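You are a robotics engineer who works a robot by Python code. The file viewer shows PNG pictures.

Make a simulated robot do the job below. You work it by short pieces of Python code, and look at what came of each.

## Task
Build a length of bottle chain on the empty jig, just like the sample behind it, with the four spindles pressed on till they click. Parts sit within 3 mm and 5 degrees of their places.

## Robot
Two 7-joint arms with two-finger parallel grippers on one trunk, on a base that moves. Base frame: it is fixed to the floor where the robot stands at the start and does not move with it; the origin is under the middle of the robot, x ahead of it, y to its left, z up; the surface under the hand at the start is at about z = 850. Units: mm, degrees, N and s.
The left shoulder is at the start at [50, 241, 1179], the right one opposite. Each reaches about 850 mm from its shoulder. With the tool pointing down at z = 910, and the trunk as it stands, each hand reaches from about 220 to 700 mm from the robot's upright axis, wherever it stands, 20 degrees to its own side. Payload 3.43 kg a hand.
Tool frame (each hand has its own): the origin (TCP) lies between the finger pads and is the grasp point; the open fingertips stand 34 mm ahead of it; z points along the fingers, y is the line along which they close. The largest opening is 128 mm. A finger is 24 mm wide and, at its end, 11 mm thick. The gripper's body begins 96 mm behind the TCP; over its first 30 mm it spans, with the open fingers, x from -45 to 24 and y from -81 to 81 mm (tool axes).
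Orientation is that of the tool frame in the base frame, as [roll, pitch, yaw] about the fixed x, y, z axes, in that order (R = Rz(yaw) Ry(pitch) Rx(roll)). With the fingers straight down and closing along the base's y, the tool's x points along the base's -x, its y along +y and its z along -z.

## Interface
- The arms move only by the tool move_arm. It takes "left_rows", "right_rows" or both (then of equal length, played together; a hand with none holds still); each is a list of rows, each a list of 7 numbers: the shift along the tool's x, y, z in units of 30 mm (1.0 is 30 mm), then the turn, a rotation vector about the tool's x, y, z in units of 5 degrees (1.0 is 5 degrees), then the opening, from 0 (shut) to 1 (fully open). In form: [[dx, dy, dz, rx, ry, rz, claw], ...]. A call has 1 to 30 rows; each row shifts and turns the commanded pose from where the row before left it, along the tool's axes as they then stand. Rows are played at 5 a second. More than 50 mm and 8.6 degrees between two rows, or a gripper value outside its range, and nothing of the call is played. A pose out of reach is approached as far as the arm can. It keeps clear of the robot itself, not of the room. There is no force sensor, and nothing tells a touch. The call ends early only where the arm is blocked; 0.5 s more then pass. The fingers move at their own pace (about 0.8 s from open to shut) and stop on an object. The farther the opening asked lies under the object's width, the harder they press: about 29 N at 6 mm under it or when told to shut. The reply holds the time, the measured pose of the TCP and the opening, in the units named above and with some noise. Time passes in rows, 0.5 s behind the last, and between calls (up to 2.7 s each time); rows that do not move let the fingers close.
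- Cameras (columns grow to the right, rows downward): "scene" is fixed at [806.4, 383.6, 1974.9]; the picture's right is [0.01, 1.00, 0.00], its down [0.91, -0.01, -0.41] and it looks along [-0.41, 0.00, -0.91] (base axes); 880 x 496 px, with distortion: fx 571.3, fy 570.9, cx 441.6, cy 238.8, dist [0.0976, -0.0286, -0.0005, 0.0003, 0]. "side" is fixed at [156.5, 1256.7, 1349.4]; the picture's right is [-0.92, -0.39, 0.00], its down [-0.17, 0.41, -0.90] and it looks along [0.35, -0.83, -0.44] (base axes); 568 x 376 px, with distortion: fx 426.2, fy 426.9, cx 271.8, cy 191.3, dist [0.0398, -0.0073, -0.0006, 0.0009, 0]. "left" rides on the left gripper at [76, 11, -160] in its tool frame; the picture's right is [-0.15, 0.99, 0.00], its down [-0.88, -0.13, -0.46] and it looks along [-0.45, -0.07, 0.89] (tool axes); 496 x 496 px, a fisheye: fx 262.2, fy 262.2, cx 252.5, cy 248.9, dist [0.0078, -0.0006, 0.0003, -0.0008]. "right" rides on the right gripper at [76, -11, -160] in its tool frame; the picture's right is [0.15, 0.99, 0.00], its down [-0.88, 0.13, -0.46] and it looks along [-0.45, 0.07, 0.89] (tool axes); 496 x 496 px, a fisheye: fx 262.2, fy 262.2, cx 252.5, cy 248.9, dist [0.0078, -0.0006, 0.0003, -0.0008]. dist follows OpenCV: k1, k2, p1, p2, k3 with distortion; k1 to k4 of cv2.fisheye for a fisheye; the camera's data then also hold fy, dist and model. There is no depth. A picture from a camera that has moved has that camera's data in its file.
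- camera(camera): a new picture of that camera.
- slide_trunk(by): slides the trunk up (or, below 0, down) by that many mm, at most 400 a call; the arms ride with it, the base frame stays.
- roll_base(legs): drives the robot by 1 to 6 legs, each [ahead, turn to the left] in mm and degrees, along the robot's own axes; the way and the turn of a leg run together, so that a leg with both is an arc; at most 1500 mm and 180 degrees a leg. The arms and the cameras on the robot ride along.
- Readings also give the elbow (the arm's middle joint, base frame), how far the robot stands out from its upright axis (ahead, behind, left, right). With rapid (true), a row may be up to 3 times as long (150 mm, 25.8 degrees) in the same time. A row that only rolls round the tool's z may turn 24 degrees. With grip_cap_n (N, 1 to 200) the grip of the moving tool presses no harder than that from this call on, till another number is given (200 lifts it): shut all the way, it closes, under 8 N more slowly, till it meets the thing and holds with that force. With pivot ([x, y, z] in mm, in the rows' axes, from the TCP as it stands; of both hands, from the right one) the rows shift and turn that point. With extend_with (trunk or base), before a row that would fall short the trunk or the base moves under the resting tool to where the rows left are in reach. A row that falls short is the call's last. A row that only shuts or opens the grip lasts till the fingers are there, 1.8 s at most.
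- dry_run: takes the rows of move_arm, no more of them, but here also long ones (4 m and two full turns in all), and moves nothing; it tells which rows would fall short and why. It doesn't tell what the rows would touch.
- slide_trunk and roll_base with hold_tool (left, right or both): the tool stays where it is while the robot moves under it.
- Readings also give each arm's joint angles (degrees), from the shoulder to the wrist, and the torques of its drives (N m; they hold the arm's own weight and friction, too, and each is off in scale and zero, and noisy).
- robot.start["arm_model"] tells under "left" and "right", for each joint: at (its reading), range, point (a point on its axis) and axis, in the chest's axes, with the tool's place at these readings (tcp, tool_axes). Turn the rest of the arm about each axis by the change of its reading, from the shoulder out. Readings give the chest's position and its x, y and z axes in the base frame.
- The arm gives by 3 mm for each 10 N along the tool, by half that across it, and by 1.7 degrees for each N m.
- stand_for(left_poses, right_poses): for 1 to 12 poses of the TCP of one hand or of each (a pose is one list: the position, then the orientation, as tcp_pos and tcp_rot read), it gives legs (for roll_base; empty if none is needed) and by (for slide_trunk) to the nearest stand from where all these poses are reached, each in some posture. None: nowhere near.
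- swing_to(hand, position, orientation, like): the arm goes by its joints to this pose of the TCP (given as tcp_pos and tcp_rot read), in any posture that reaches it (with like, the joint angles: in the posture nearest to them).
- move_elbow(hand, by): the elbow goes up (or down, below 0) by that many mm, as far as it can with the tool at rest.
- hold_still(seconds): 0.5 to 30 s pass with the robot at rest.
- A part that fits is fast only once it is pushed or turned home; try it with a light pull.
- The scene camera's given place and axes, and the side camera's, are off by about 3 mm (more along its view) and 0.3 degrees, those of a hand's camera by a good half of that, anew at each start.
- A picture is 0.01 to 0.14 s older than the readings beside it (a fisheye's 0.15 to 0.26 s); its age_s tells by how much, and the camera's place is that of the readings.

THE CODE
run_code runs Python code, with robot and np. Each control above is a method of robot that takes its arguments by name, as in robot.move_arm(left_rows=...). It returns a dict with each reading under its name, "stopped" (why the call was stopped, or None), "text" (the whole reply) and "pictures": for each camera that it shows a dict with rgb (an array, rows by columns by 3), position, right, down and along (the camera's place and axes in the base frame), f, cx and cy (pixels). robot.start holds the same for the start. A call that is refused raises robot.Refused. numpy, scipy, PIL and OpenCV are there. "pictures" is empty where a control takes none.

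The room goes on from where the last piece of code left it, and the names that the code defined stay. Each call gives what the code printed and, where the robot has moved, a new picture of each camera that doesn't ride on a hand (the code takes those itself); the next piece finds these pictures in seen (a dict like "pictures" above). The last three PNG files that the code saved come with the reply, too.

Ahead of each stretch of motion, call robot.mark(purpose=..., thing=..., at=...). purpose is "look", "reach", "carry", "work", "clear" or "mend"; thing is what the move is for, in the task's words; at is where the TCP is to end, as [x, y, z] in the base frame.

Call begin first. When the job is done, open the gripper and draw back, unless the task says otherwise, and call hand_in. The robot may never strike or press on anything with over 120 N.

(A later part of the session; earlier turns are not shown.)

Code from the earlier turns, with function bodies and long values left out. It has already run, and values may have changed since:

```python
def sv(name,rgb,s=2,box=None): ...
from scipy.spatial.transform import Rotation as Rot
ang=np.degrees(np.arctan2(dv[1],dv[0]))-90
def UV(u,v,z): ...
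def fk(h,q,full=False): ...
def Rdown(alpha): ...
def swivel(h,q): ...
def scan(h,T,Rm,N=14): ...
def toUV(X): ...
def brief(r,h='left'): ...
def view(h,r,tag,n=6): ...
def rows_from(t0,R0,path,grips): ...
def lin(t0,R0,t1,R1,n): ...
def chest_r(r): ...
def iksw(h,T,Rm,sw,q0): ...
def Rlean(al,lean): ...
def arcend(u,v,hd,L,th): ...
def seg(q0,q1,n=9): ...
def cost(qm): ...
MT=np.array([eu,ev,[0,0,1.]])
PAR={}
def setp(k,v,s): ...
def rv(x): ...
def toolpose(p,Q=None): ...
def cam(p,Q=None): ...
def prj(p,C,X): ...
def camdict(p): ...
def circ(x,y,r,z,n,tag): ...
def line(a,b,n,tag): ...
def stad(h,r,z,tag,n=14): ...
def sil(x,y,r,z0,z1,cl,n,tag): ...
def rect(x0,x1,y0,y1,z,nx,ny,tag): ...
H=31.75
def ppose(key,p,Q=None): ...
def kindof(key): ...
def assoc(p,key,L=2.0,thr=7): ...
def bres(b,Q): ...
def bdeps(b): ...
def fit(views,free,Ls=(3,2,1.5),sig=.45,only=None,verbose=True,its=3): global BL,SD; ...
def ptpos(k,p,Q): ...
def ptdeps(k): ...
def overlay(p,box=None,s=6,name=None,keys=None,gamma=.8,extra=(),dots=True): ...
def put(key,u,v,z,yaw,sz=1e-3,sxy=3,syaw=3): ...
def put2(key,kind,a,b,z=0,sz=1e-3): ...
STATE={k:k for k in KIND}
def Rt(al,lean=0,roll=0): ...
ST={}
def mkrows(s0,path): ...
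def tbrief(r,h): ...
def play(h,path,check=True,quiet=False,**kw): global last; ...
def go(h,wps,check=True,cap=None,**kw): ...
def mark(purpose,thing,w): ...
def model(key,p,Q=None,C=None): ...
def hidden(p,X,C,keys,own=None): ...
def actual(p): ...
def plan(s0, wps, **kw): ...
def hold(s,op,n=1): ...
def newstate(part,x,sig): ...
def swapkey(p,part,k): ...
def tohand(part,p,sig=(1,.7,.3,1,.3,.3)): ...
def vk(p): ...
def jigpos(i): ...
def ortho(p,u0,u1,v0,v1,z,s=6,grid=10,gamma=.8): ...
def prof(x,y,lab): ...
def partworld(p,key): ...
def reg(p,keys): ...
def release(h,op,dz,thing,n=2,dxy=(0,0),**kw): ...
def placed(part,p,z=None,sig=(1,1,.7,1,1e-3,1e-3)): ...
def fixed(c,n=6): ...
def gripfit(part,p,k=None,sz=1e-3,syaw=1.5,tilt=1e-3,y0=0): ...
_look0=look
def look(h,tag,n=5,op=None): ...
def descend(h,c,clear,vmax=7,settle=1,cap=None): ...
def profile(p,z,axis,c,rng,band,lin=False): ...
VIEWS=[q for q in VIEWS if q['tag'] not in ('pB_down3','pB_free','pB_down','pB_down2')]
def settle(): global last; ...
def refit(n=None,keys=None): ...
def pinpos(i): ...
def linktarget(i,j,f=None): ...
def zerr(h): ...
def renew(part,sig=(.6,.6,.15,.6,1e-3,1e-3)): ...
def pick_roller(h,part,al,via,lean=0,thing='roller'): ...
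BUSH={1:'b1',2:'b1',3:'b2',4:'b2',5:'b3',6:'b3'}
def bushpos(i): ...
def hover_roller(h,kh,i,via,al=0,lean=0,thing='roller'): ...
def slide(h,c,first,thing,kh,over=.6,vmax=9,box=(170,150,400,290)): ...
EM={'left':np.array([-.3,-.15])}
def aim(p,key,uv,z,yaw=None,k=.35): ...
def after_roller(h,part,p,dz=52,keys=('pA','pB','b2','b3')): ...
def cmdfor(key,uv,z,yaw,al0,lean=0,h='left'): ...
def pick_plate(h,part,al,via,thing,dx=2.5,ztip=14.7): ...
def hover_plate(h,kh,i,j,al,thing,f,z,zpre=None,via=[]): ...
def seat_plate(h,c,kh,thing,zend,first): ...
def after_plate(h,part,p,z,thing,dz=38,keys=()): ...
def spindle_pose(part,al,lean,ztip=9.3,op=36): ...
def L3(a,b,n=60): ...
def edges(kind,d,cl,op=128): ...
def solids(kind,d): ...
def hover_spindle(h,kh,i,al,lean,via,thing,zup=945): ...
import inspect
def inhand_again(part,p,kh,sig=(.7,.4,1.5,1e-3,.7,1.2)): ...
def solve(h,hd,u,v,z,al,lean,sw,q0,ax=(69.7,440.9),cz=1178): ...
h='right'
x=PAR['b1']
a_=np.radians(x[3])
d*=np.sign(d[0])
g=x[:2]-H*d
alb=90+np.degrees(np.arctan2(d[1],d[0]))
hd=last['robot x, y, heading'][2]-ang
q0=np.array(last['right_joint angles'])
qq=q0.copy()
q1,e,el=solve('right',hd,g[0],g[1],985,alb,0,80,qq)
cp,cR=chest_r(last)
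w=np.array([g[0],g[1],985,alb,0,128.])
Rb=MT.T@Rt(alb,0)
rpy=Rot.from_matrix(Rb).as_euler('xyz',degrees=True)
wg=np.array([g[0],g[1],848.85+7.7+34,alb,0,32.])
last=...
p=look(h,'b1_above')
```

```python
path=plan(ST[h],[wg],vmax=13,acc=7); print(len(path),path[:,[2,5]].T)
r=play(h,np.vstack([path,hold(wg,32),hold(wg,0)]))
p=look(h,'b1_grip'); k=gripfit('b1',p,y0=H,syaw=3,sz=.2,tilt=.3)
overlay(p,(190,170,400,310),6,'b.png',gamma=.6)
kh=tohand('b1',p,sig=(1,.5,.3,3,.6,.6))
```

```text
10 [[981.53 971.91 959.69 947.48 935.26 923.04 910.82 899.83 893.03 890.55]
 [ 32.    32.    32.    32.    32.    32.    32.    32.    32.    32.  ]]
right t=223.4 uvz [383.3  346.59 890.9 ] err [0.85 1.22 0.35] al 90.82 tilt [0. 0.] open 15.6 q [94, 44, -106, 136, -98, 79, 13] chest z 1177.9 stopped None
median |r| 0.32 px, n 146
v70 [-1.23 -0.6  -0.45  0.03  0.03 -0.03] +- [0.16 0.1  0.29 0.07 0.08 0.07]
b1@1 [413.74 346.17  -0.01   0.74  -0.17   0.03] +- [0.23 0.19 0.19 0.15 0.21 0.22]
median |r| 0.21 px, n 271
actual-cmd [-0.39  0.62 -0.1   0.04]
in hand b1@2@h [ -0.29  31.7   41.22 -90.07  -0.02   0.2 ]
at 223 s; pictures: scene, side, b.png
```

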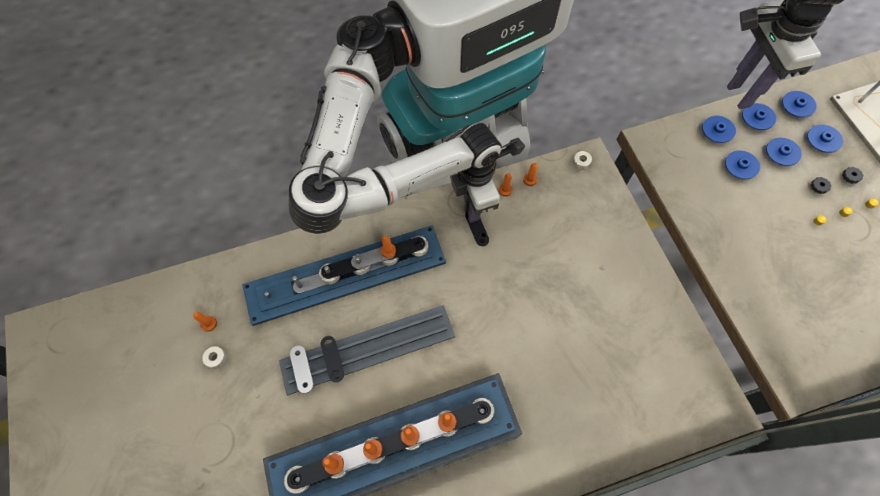

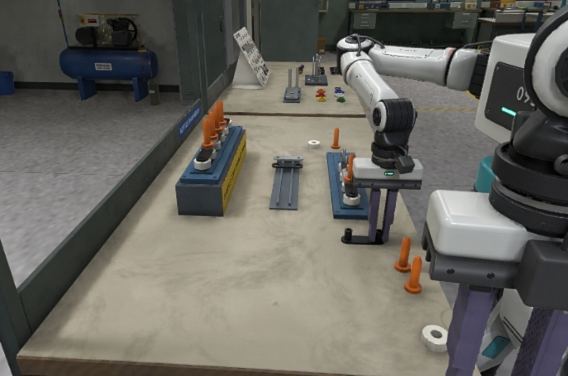

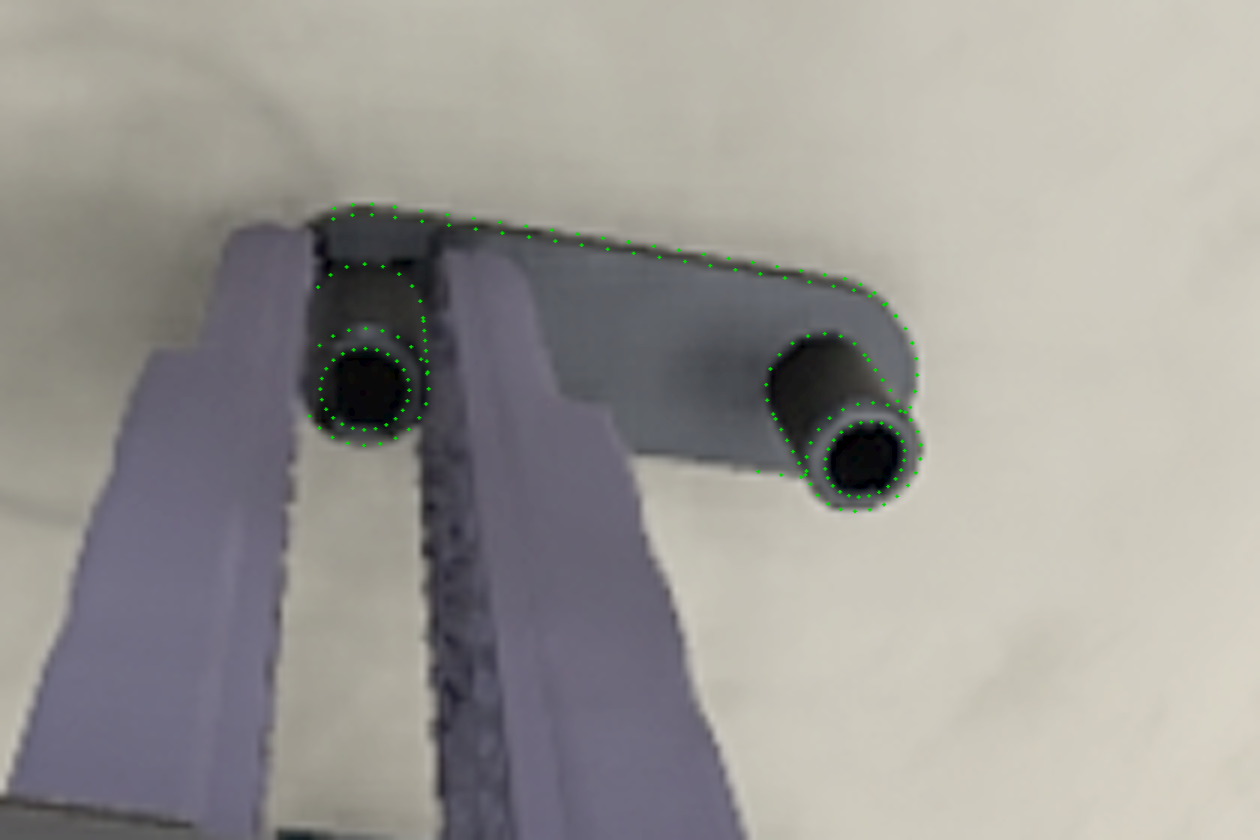

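```python
m,yw=linktarget(1,2); print(m,yw,np.linalg.norm(pinpos(2)-pinpos(1)))
w=cmdfor(kh,m,73.5,yw,0,h=h); print(w); s=ST[h]; up=s.copy(); up[2]=965
mark('carry','bush link',w)
path=plan(s,[up,[505,150,990,45,0,0],w+[0,0,22,0,0,0],w],rad=70,vmax=34,wmax=6.5,acc=10); print(len(path)); print(np.round(path[:,:4]))
r=play(h,path); settle()
p=look(h,'b1_hover'); fit([p],[vk(p),kh],Ls=(3,2,1.5,1.5)); print(actual(p),partworld(p,kh))
overlay(p,(150,150,400,320),6,'c.png',gamma=.65)
```

```text
[427.31 -77.28] 89.76917874442888 64.37277125312366
[427.69 -45.58 963.94  -0.16   0.     0.  ]
20
[[382. 345. 897.  91.]
 [382. 345. 913.  91.]
 [383. 344. 938.  90.]
 [395. 325. 961.  86.]
 [413. 297. 971.  80.]
 [430. 270. 975.  73.]
 [447. 242. 978.  67.]
 [465. 214. 982.  60.]
 [480. 187. 985.  54.]
 [488. 159. 987.  47.]
 [490. 131. 988.  41.]
 [485. 103. 989.  34.]
 [475.  75. 988.  28.]
 [464.  47. 988.  21.]
 [453.  19. 987.  15.]
 [443.  -7. 986.   9.]
 [435. -28. 984.   4.]
 [429. -43. 979.   0.]
 [428. -46. 968.  -0.]
 [428. -46. 964.  -0.]]
right t=227.7 uvz [427.44 -45.5  963.  ] err [-0.25  0.08 -0.94] al 0.32 tilt [-0.2  0.1] open 15.6 q [108, 109, -98, 113, -92, 100, 14] chest z 1175.4 stopped None
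v71 [ 1.24 -1.03  1.   -0.02  0.04 -0.04] +- [0.07 0.06 0.06 0.02 0.04 0.01]
b1@2@h [ -0.41  31.76  41.21 -90.02   0.06   0.58] +- [0.13 0.14 0.25 0.17 0.31 0.28]
median |r| 0.20 px, n 1059
[ 1.02 -0.85  0.47  0.35] (array([428.23, -78.17,  73.95, -89.83]), array([ 0.83, -0.1 ]))
at 228 s; pictures: scene, side, c.png
```

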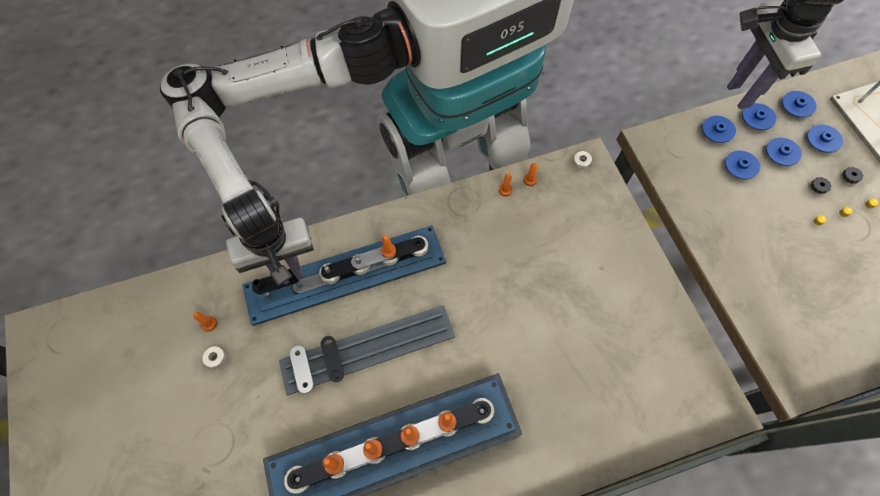

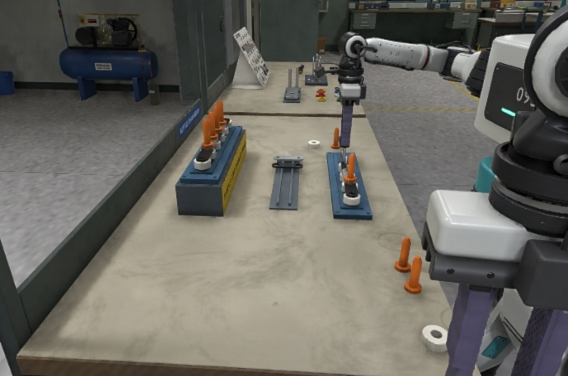

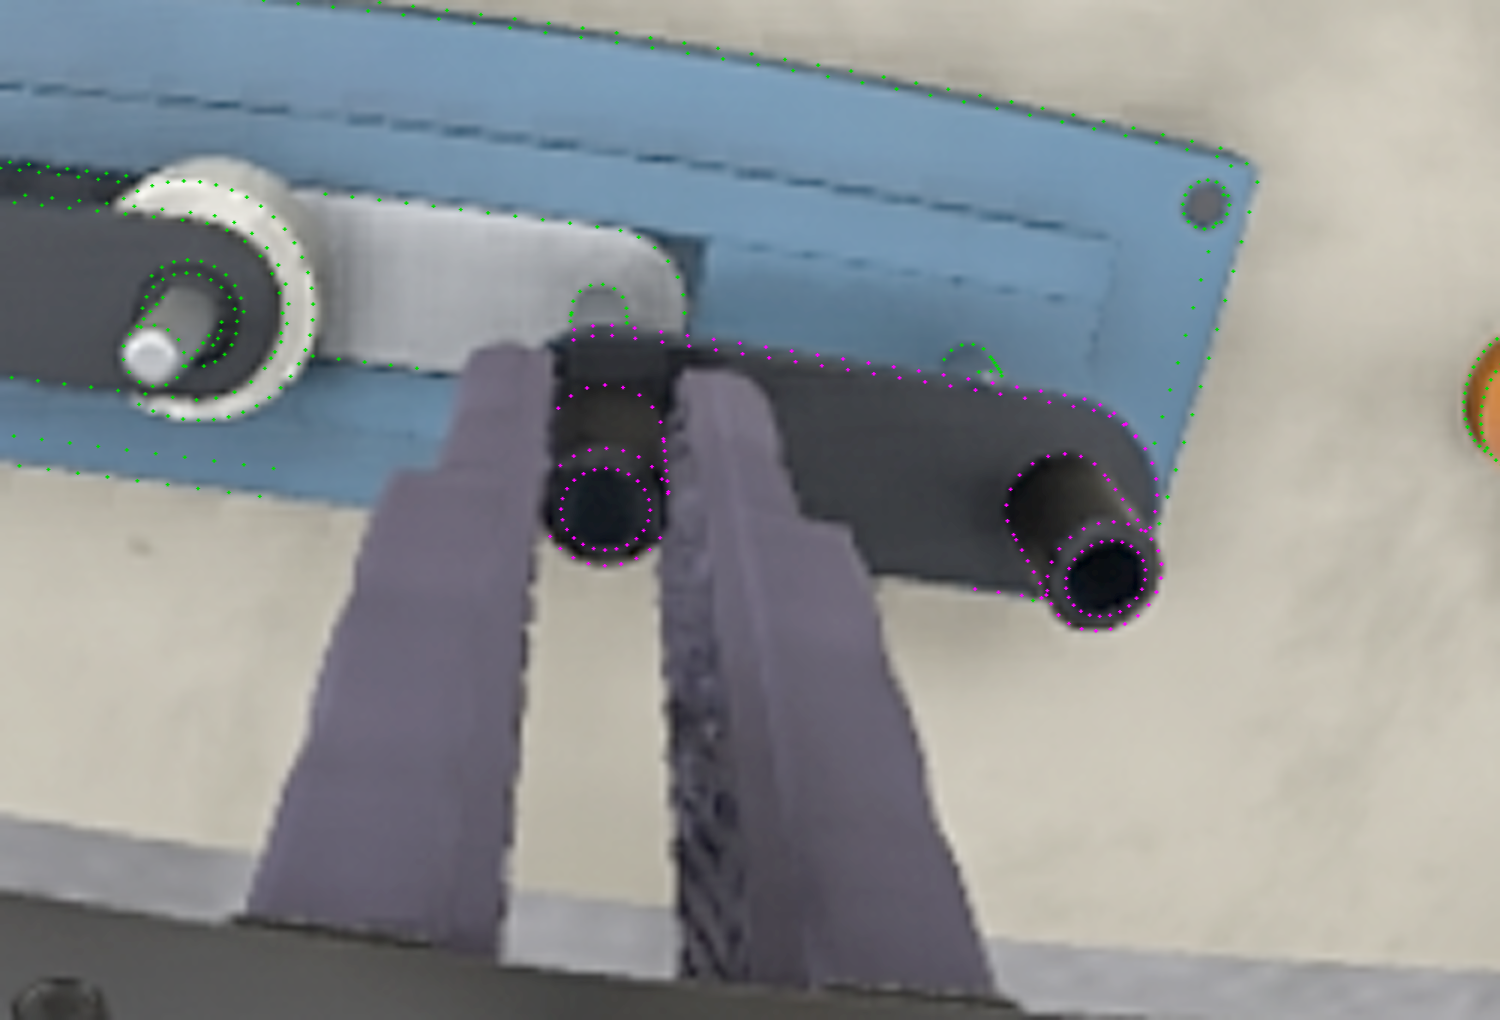

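```python
print(PAR['pA@8'],PAR['pA@9'])
refit(keys=['m_right',STATE['pA'],kh,'jig'])
print(pinpos(2),pinpos(1),np.linalg.norm(pinpos(2)-pinpos(1)),actual(p),partworld(p,kh),PAR['d_bush'],PAR['d_pin'],PAR['d_jig'])
overlay(p,(200,180,340,240),10,'c.png',gamma=.65)
```

```text
[427.09 -13.27  14.23  90.42   0.     0.  ] [427.15 -13.35  14.18  90.54   0.     0.  ]
median |r| 0.11 px, n 46189
m_right [ 0.67  1.85  3.35 -0.18 -0.12 -0.04] [0.15 0.16 0.14 0.04 0.04 0.03]
pA@9 [427.16 -13.43  14.09  90.44   0.     0.  ] [0.1  0.13 0.17 0.14 0.   0.  ]
b1@2@h [ -0.39  31.75  41.2  -90.     0.05   0.56] [0.14 0.14 0.25 0.17 0.31 0.28]
jig [426.98  49.3    0.    90.06   0.     0.  ] [0.07 0.07 0.   0.02 0.   0.  ]
[427.41 -45.18] [ 427.15 -109.45] 64.2709044744165 [ 0.9  -0.85  0.56  0.32] (array([428.12, -78.13,  74.02, -89.84]), array([ 0.79, -0.13])) [14.46  4.55  7.64 27.86  5.29] [14.36  4.59  4.62 54.44] [204.86  44.84  13.11 196.2   36.04   4.43  18.63   4.57  32.55]
at 228 s; pictures: c.png
```

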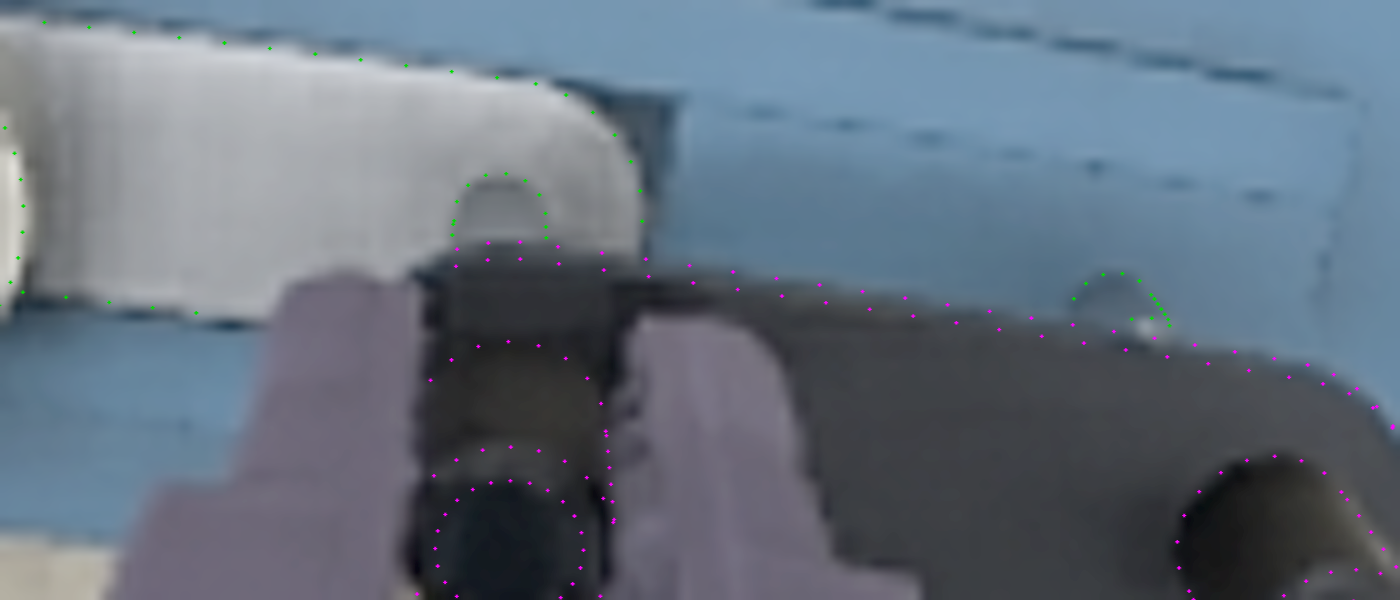

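```python
EM['right']=np.array([0.9,-0.85])
m,yw=linktarget(1,2); m=m+[0,.12]
c=aim(p,kh,m,19,yw); print(c,c-ST[h])
mark('carry','bush link',c)
c1=c.copy(); c1[2]=ST[h][2]-13
r=descend(h,c1,12,vmax=5,settle=0); e=zerr(h)
if e<2.2:
    c2=c.copy(); c2[2]+=16.5; c3=c.copy(); c3[2]+=9
    r=play(h,np.vstack([plan(ST[h],[c2],vmax=10,acc=5),plan(c2,[c3],vmax=4,acc=4)])); e2=zerr(h)
    if e2<2.2:
        c4=c.copy(); c4[2]-=.6; r=go(h,[c4],vmax=6,acc=4)
settle()
p=look(h,'b1_down'); fit([p],[vk(p),kh],Ls=(3,2,1.5,1.5)); print(actual(p),partworld(p,kh))
overlay(p,(150,150,400,320),6,'c.png',gamma=.65,dots=False)
```

```text
part [428.12 -78.13  74.02 -89.84] tilt [ 0.79 -0.13] target [427.28 -77.19] 89.77216042684306 shift [ -0.63   0.93 -55.02  -0.39]
blended shift [-0.63  0.93]
[427.06 -44.65 908.92  -0.55   0.     0.  ] [ -0.63   0.93 -55.02  -0.39   0.     0.  ]
right t=229.5 uvz [427.7  -44.43 950.4 ] err [ 0.64  0.22 -0.54] al -0.28 tilt [-0.2  0.1] open 15.6 q [107, 110, -100, 113, -93, 98, 14] chest z 1175.4 stopped None
right t=231.4 uvz [427.57 -45.75 916.7 ] err [ 0.51 -1.11 -1.22] al -0.28 tilt [-0.2  0.1] open 15.6 q [108, 110, -107, 113, -96, 92, 14] chest z 1179.0 stopped None
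right t=232.4 uvz [427.22 -45.22 908.9 ] err [ 0.16 -0.57  0.58] al -0.28 tilt [-0.1  0.1] open 15.6 q [107, 110, -108, 113, -96, 90, 14] chest z 1179.1 stopped None
v72 [ 0.83 -0.16  0.65 -0.05  0.05 -0.06] +- [0.04 0.04 0.06 0.02 0.04 0.01]
b1@2@h [ -0.2   31.68  41.16 -90.02  -0.1    0.15] +- [0.13 0.14 0.26 0.17 0.28 0.29]
median |r| 0.20 px, n 846
[ 0.99 -0.73  1.23  0.2 ] (array([427.57, -77.01,  19.12, -90.36]), array([0.28, 0.04]))
at 233 s; pictures: scene, side, c.png
```

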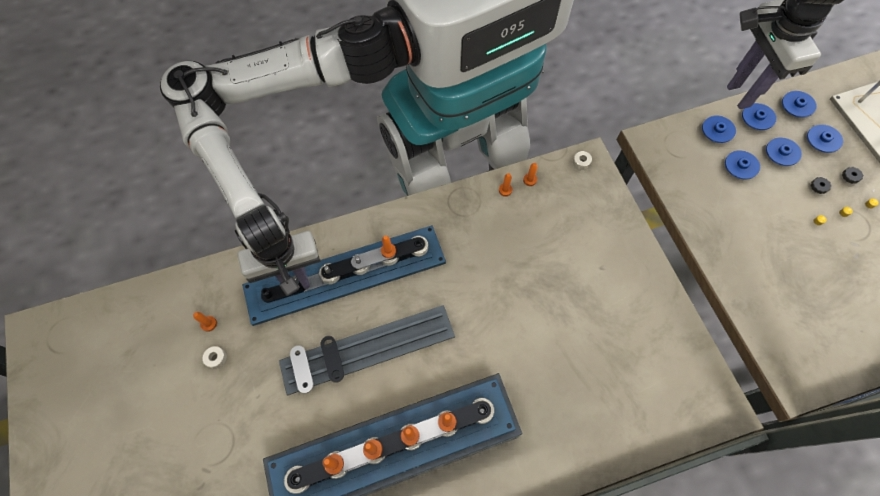

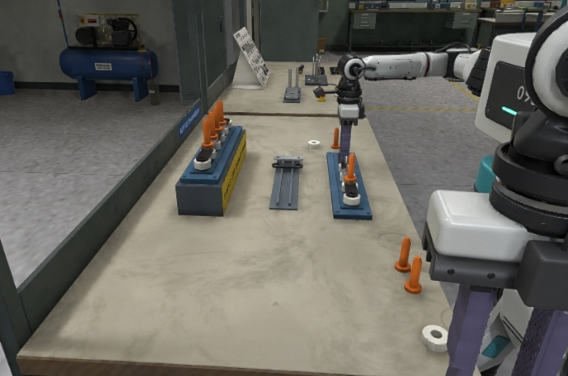

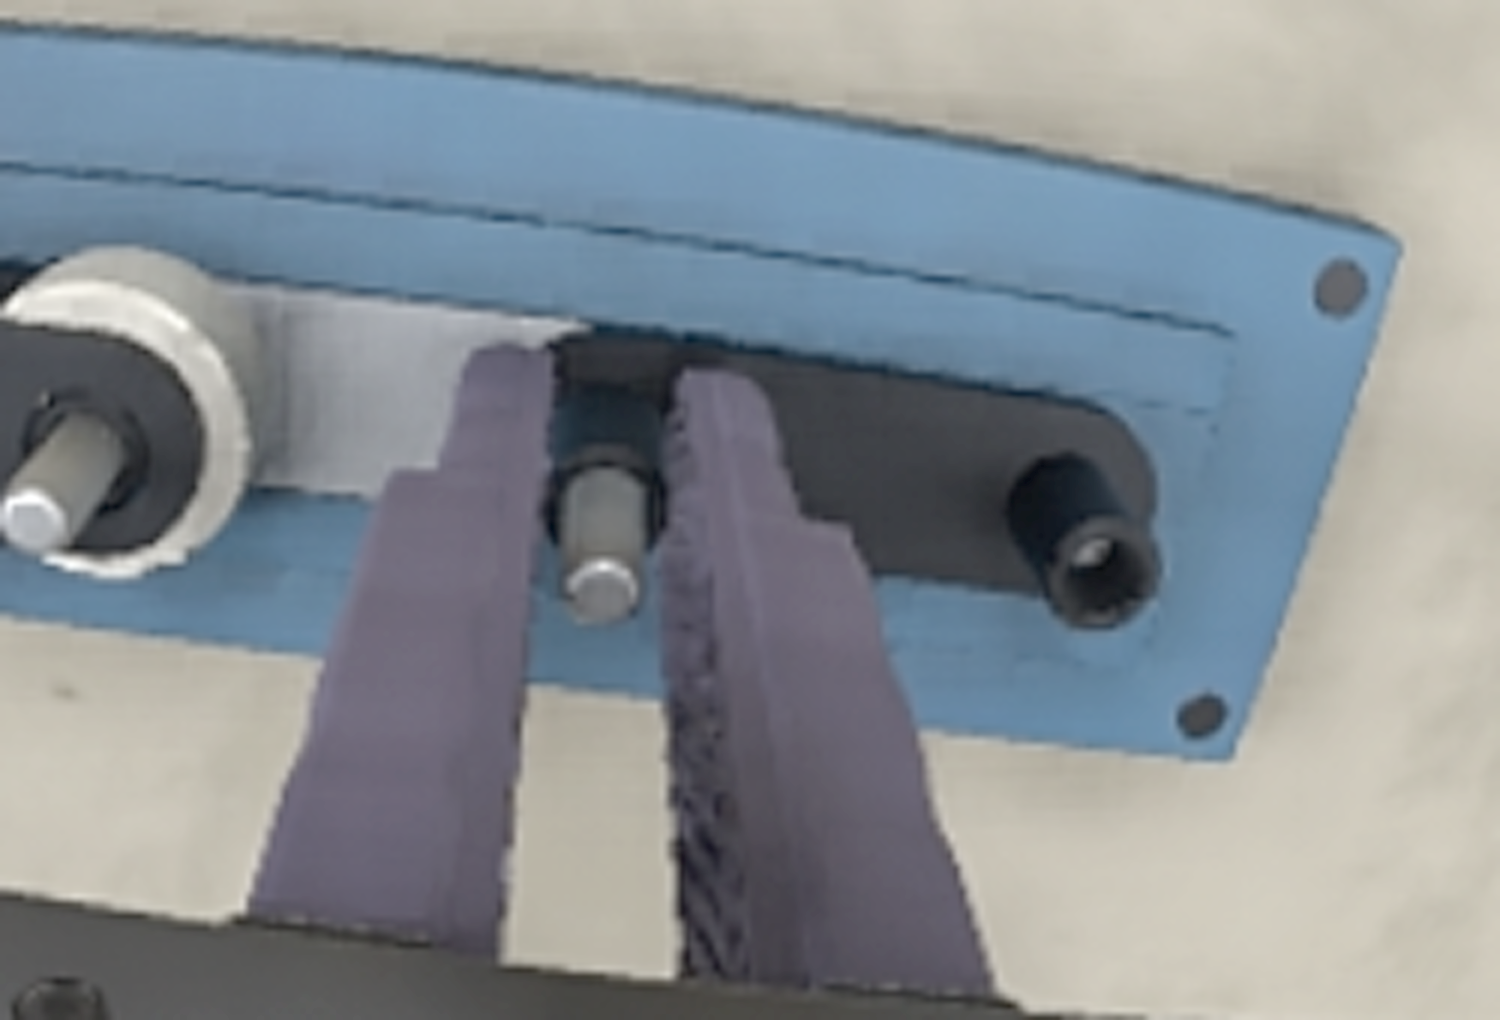

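```python
print(BUSH)
def hover_roller(h,kh,i,via,al=0,lean=0,thing='roller',zup=945):
    w=cmdfor(kh,bushpos(i),52,None,al,lean,h=h); s=ST[h]; mark('carry',thing,w); up=s.copy(); up[2]=zup
    if i in(1,6): path=plan(s,[up]+via+[w+[0,0,30,0,0,0],w],rad=40,vmax=36,wmax=6.5,acc=12)
    else:
        w1=w+[0,0,25,0,0,0]; path=plan(s,[up]+via+[w1+[0,0,12,0,0,0],w1],rad=40,vmax=36,wmax=6.5,acc=12)
        path=np.vstack([path,plan(w1,[w],vmax=10,acc=5)])
    print('rows',len(path)); r=play(h,path); settle()
    p=look(h,kh+'_hover'); fit([p],[vk(p),kh],Ls=(3,2,1.5,1.5)); print(actual(p))
    overlay(p,(140,150,370,290),7,'c.png',gamma=.65); return p,aim(p,kh,bushpos(i),23.6)
ks=[placed('b1',p,z=18.95,sig=(.7,.7,.2,.7,1e-3,1e-3)),renew('pA',(.4,.4,.1,.4,1e-3,1e-3))]
r=release(h,32,58,'bush link')
q=look(h,'b1_after'); fit([q],[vk(q)]+ks,Ls=(3,2,1.5)); overlay(q,(150,130,400,270),6,'a.png',gamma=.65)
p,kh=pick_roller(h,'rR',0,[])
print(partworld(p,kh))
```

```text
{1: 'b1', 2: 'b1', 3: 'b2', 4: 'b2', 5: 'b3', 6: 'b3'}
right t=235.2 uvz [428.17 -45.54 964.4 ] err [ 1.11 -0.89 -1.92] al -0.28 tilt [-0.1  0.1] open 32.3 q [110, 110, -100, 113, -92, 101, 14] chest z 1176.6 stopped None
v73 [-0.55 -0.65  0.58 -0.03 -0.04 -0.05] +- [0.07 0.07 0.06 0.02 0.04 0.01]
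b1@3 [427.51 -77.2   19.01 -90.5    0.     0.  ] +- [0.09 0.1  0.18 0.14 0.   0.  ]
pA@10 [427.04 -13.6   14.09  90.21   0.     0.  ] +- [0.12 0.11 0.1  0.25 0.   0.  ]
median |r| 0.12 px, n 1077
rows 10
right t=238.8 uvz [ 512.68 -234.24  886.6 ] err [ 0.88 -0.56  0.25] al 0.22 tilt [-0.1 -0. ] open 37.9 q [95, 86, -108, 51, -81, 80, -26] chest z 1176.1 stopped None
median |r| 0.11 px, n 149
v74 [-0.22 -0.02  0.06 -0.07 -0.09  0.01] +- [0.15 0.13 0.19 0.07 0.07 0.05]
rR@1 [ 511.96 -234.32    0.      0.      0.      0.  ] +- [0.15 0.16 0.1  0.   0.   0.  ]
median |r| 0.11 px, n 213
actual-cmd [ 0.66 -0.57  0.31  0.21]
in hand rR@2@h [-0.49  0.03 37.42 -0.21  0.04 -0.02]
(array([ 511.96, -234.32,    0.  ,   -0.  ]), array([-0.,  0.]))
at 239 s; pictures: scene, side, a.png, b.png
```

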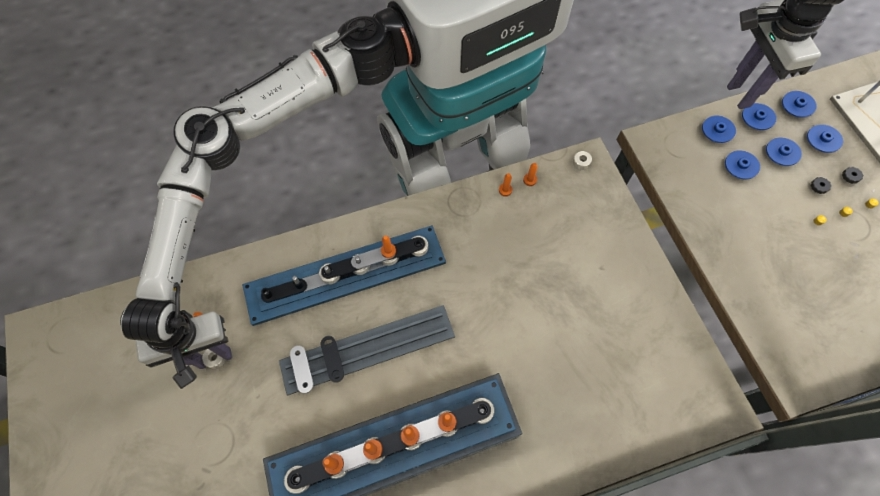

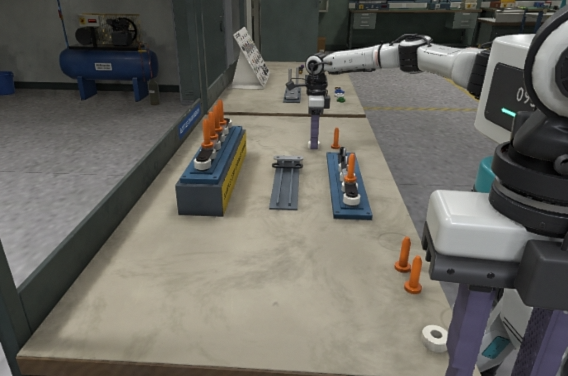

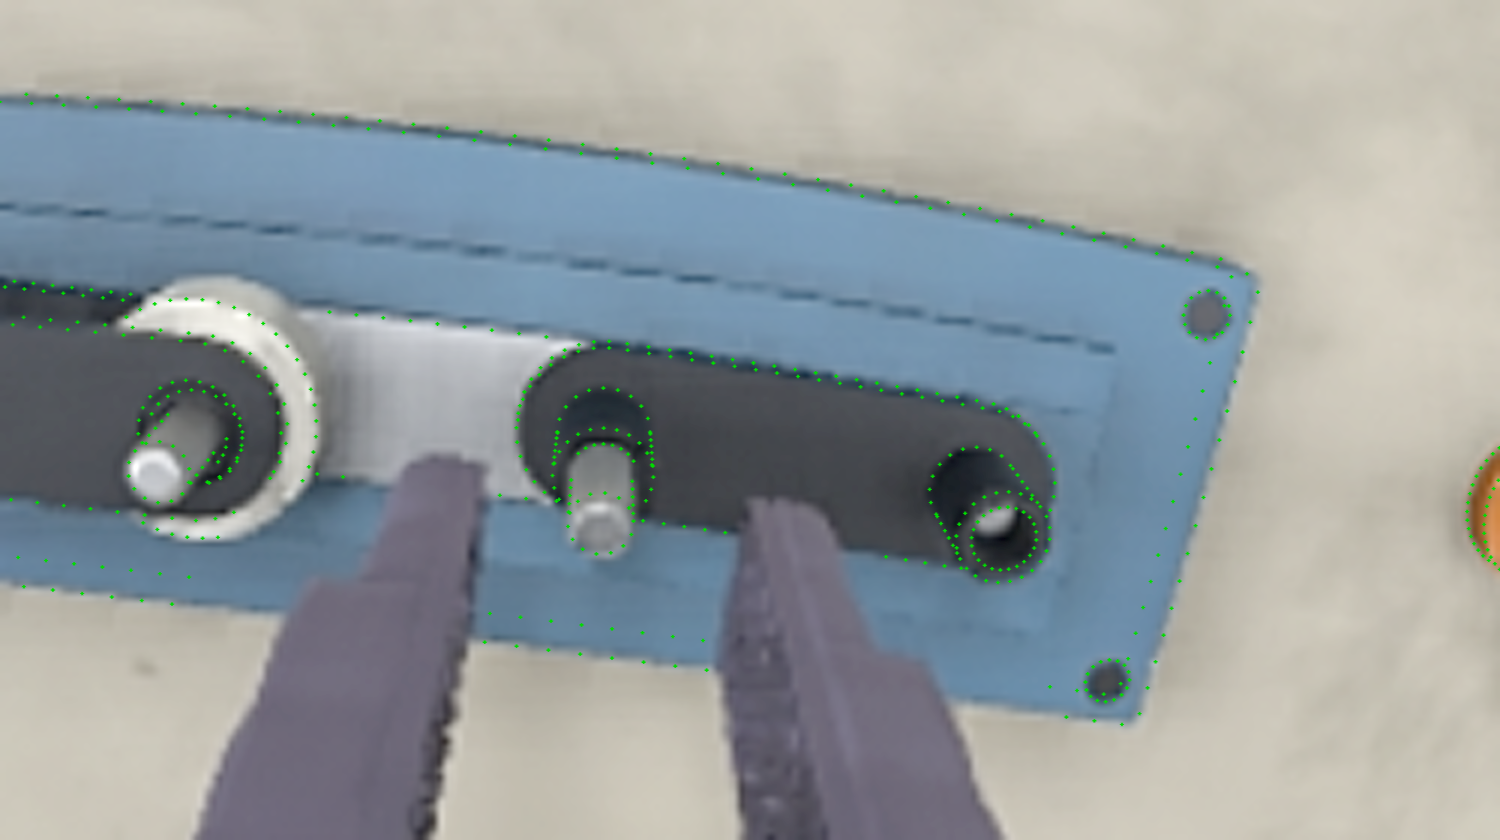

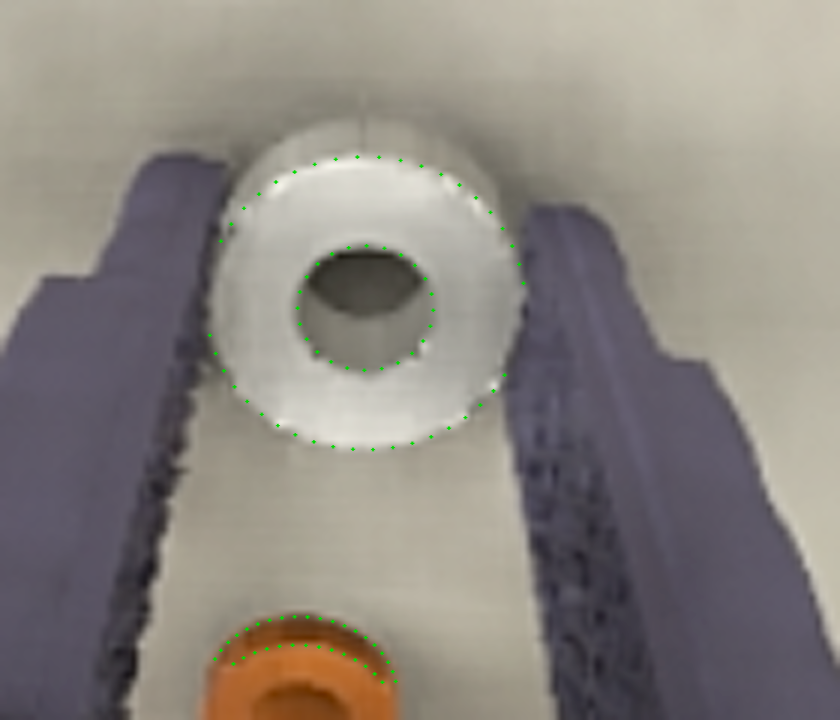

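```python
EM['right']=np.array([0.8,-0.8])
p,c=hover_roller(h,kh,2,[],zup=962)
```

```text
rows 17
right t=242.5 uvz [427.25 -45.75 938.4 ] err [-0.23 -1.13 -0.26] al 0.22 tilt [-0.1 -0. ] open 37.9 q [112, 111, -106, 114, -95, 97, 14] chest z 1177.9 stopped None
v75 [ 0.25  1.29  0.68  0.    0.01 -0.01] +- [0.06 0.06 0.06 0.02 0.04 0.01]
rR@2@h [ 1.44 -0.23 37.57 -0.21  0.   -0.08] +- [0.16 0.13 0.24 0.   0.29 0.29]
median |r| 0.20 px, n 867
[-0.04  0.29  0.13  0.18]
part [428.78 -44.08  51.97  -0.03] tilt [ 0.07 -0.03] target [427.79 -45.45] None shift [ -1.    -1.37 -28.37   0.  ]
blended shift [-1.54 -0.66]
at 243 s; pictures: scene, side, c.png
```

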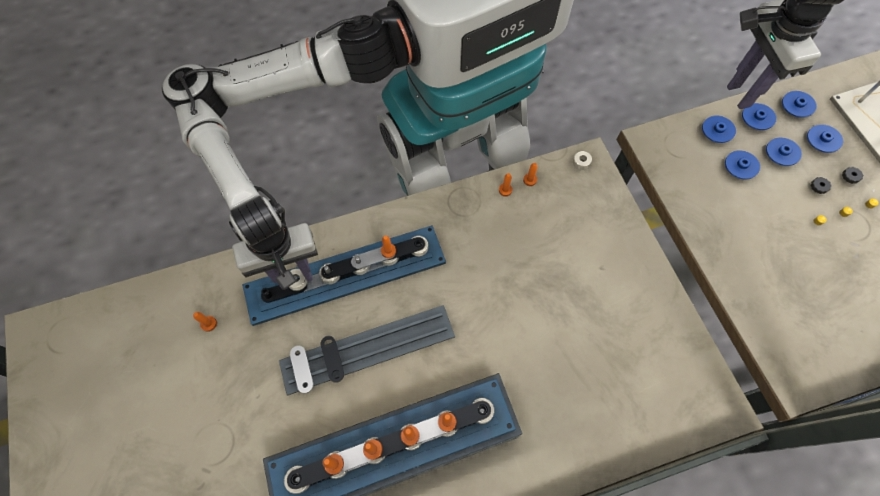

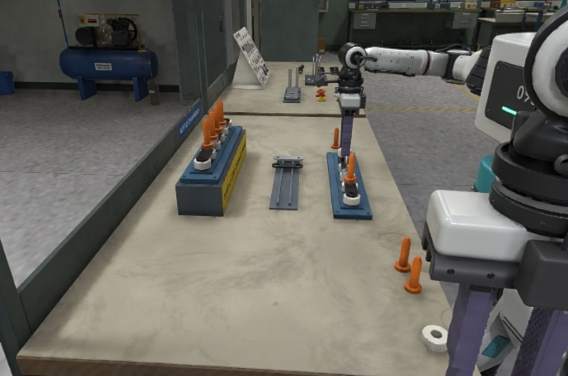

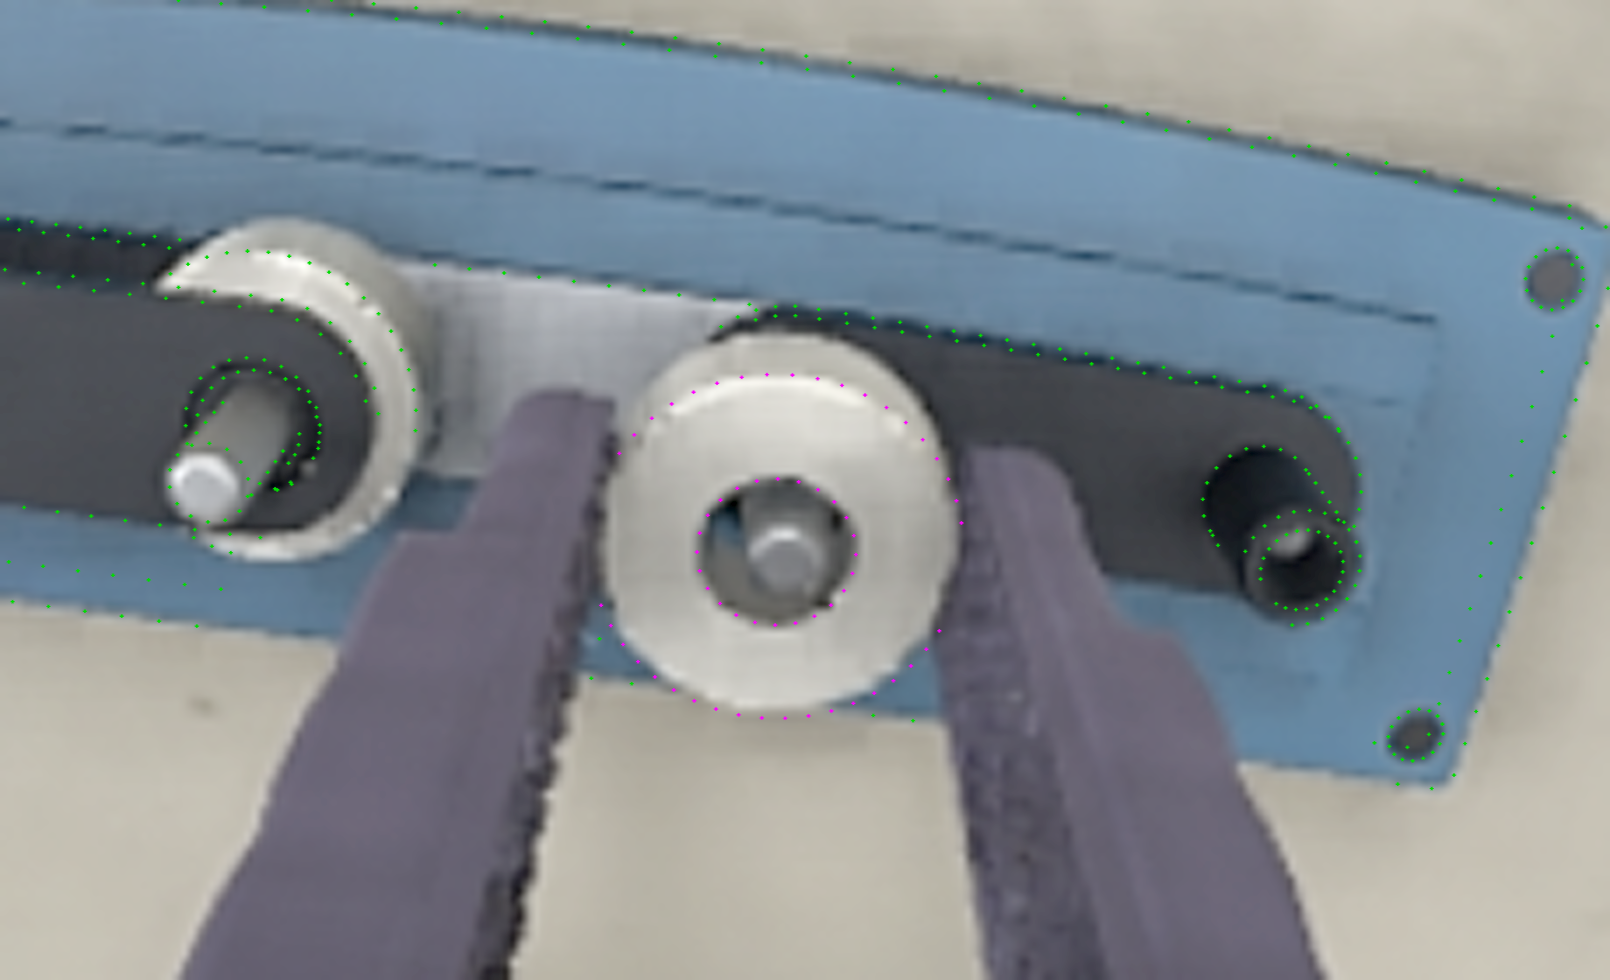

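```python
p2=look(h,kh+'_hover2'); k2=inhand_again('rR',p2,kh,sig=(2,.5,1,1e-3,2,2)); fit([p2],[vk(p2),k2],Ls=(3,2,1.5,1.5)); print(actual(p2),partworld(p2,k2))
pg=[v for v in VIEWS if v['id']==74][0]
sv('a.png',np.hstack([pg['rgb'][170:300,180:330],p2['rgb'][170:300,180:330]]),6)
print(last['right_opening'])
```

```text
v76 [ 0.25  1.28  0.69  0.01  0.01 -0.01] +- [0.06 0.05 0.06 0.02 0.04 0.01]
rR@3@h [ 2.12 -0.31 38.82 -0.21  0.18 -2.95] +- [0.5  0.26 0.77 0.   0.86 0.79]
median |r| 0.19 px, n 868
[-0.04  0.28  0.13  0.18] (array([429.46, -44.01,  50.73,  -0.03]), array([-2.8 , -0.22]))
37.9
at 243 s; pictures: a.png
```

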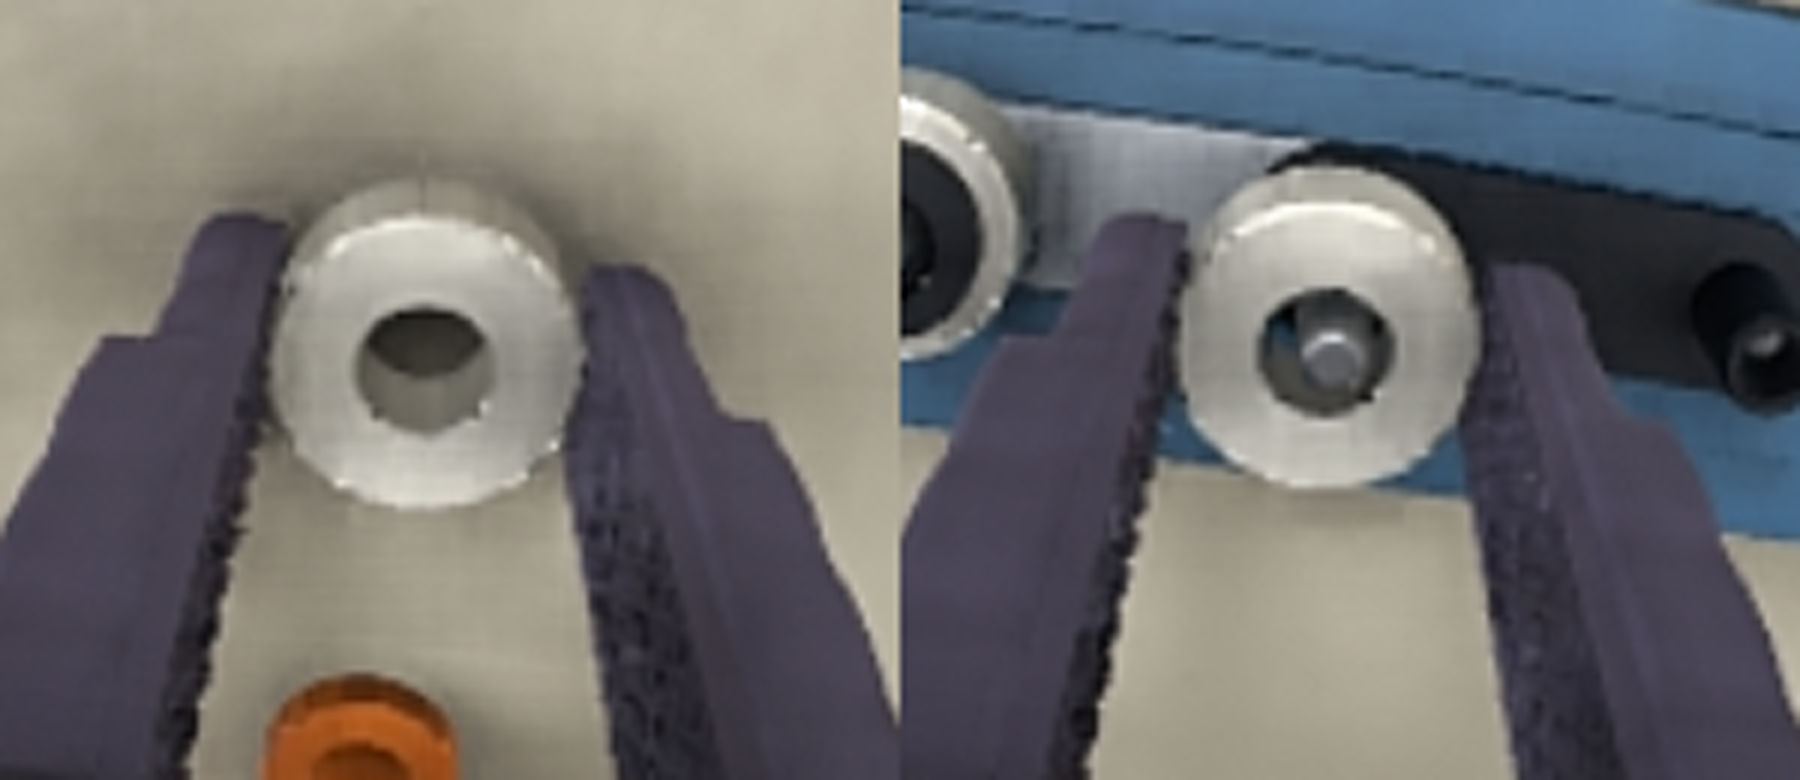

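```python
for sig in [(3,1,8,1e-3,.3,.3),(3,1,8,1e-3,5,5),(3,1,.3,1e-3,8,8)]:
    k2=inhand_again('rR',p2,kh,sig=sig); fit([p2],[vk(p2),k2],Ls=(3,2,1.5,1.5),its=5); print(partworld(p2,k2))
    if sig[2]==8 and sig[4]==5: overlay(p2,(200,180,310,270),12,'c.png',gamma=1.3)
print(PAR['d_roller'])
overlay(pg,(200,180,310,270),12,'b.png',gamma=1.3)
sv('a.png',np.hstack([pg['rgb'][185:270,205:300],p2['rgb'][185:270,205:300]]),9)
```

```text
v76 [ 0.24  1.29  0.68  0.    0.01 -0.01] +- [0.06 0.05 0.06 0.02 0.04 0.01]
rR@4@h [-0.03 -0.08 42.27 -0.21  0.03 -0.13] +- [0.32 0.13 0.69 0.   0.29 0.29]
median |r| 0.19 px, n 877
(array([427.3 , -44.24,  47.27,  -0.03]), array([ 0.02, -0.06]))
v76 [ 0.25  1.29  0.69  0.    0.01 -0.01] +- [0.06 0.05 0.06 0.02 0.04 0.01]
rR@5@h [ 1.16 -0.34 40.57 -0.21  0.53 -1.92] +- [0.85 0.32 1.31 0.   1.07 1.25]
median |r| 0.20 px, n 877
(array([428.49, -43.98,  48.98,  -0.04]), array([-1.77, -0.56]))
v76 [ 0.25  1.29  0.69  0.    0.01 -0.01] +- [0.06 0.05 0.06 0.02 0.04 0.01]
rR@6@h [ 2.93 -0.45 37.65 -0.21  0.44 -4.16] +- [0.25 0.31 0.29 0.   1.03 0.59]
median |r| 0.19 px, n 869
(array([430.28, -43.86,  51.9 ,  -0.05]), array([-4.01, -0.47]))
[19.69 17.09  8.36]
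at 243 s; pictures: c.png, b.png, a.png
```

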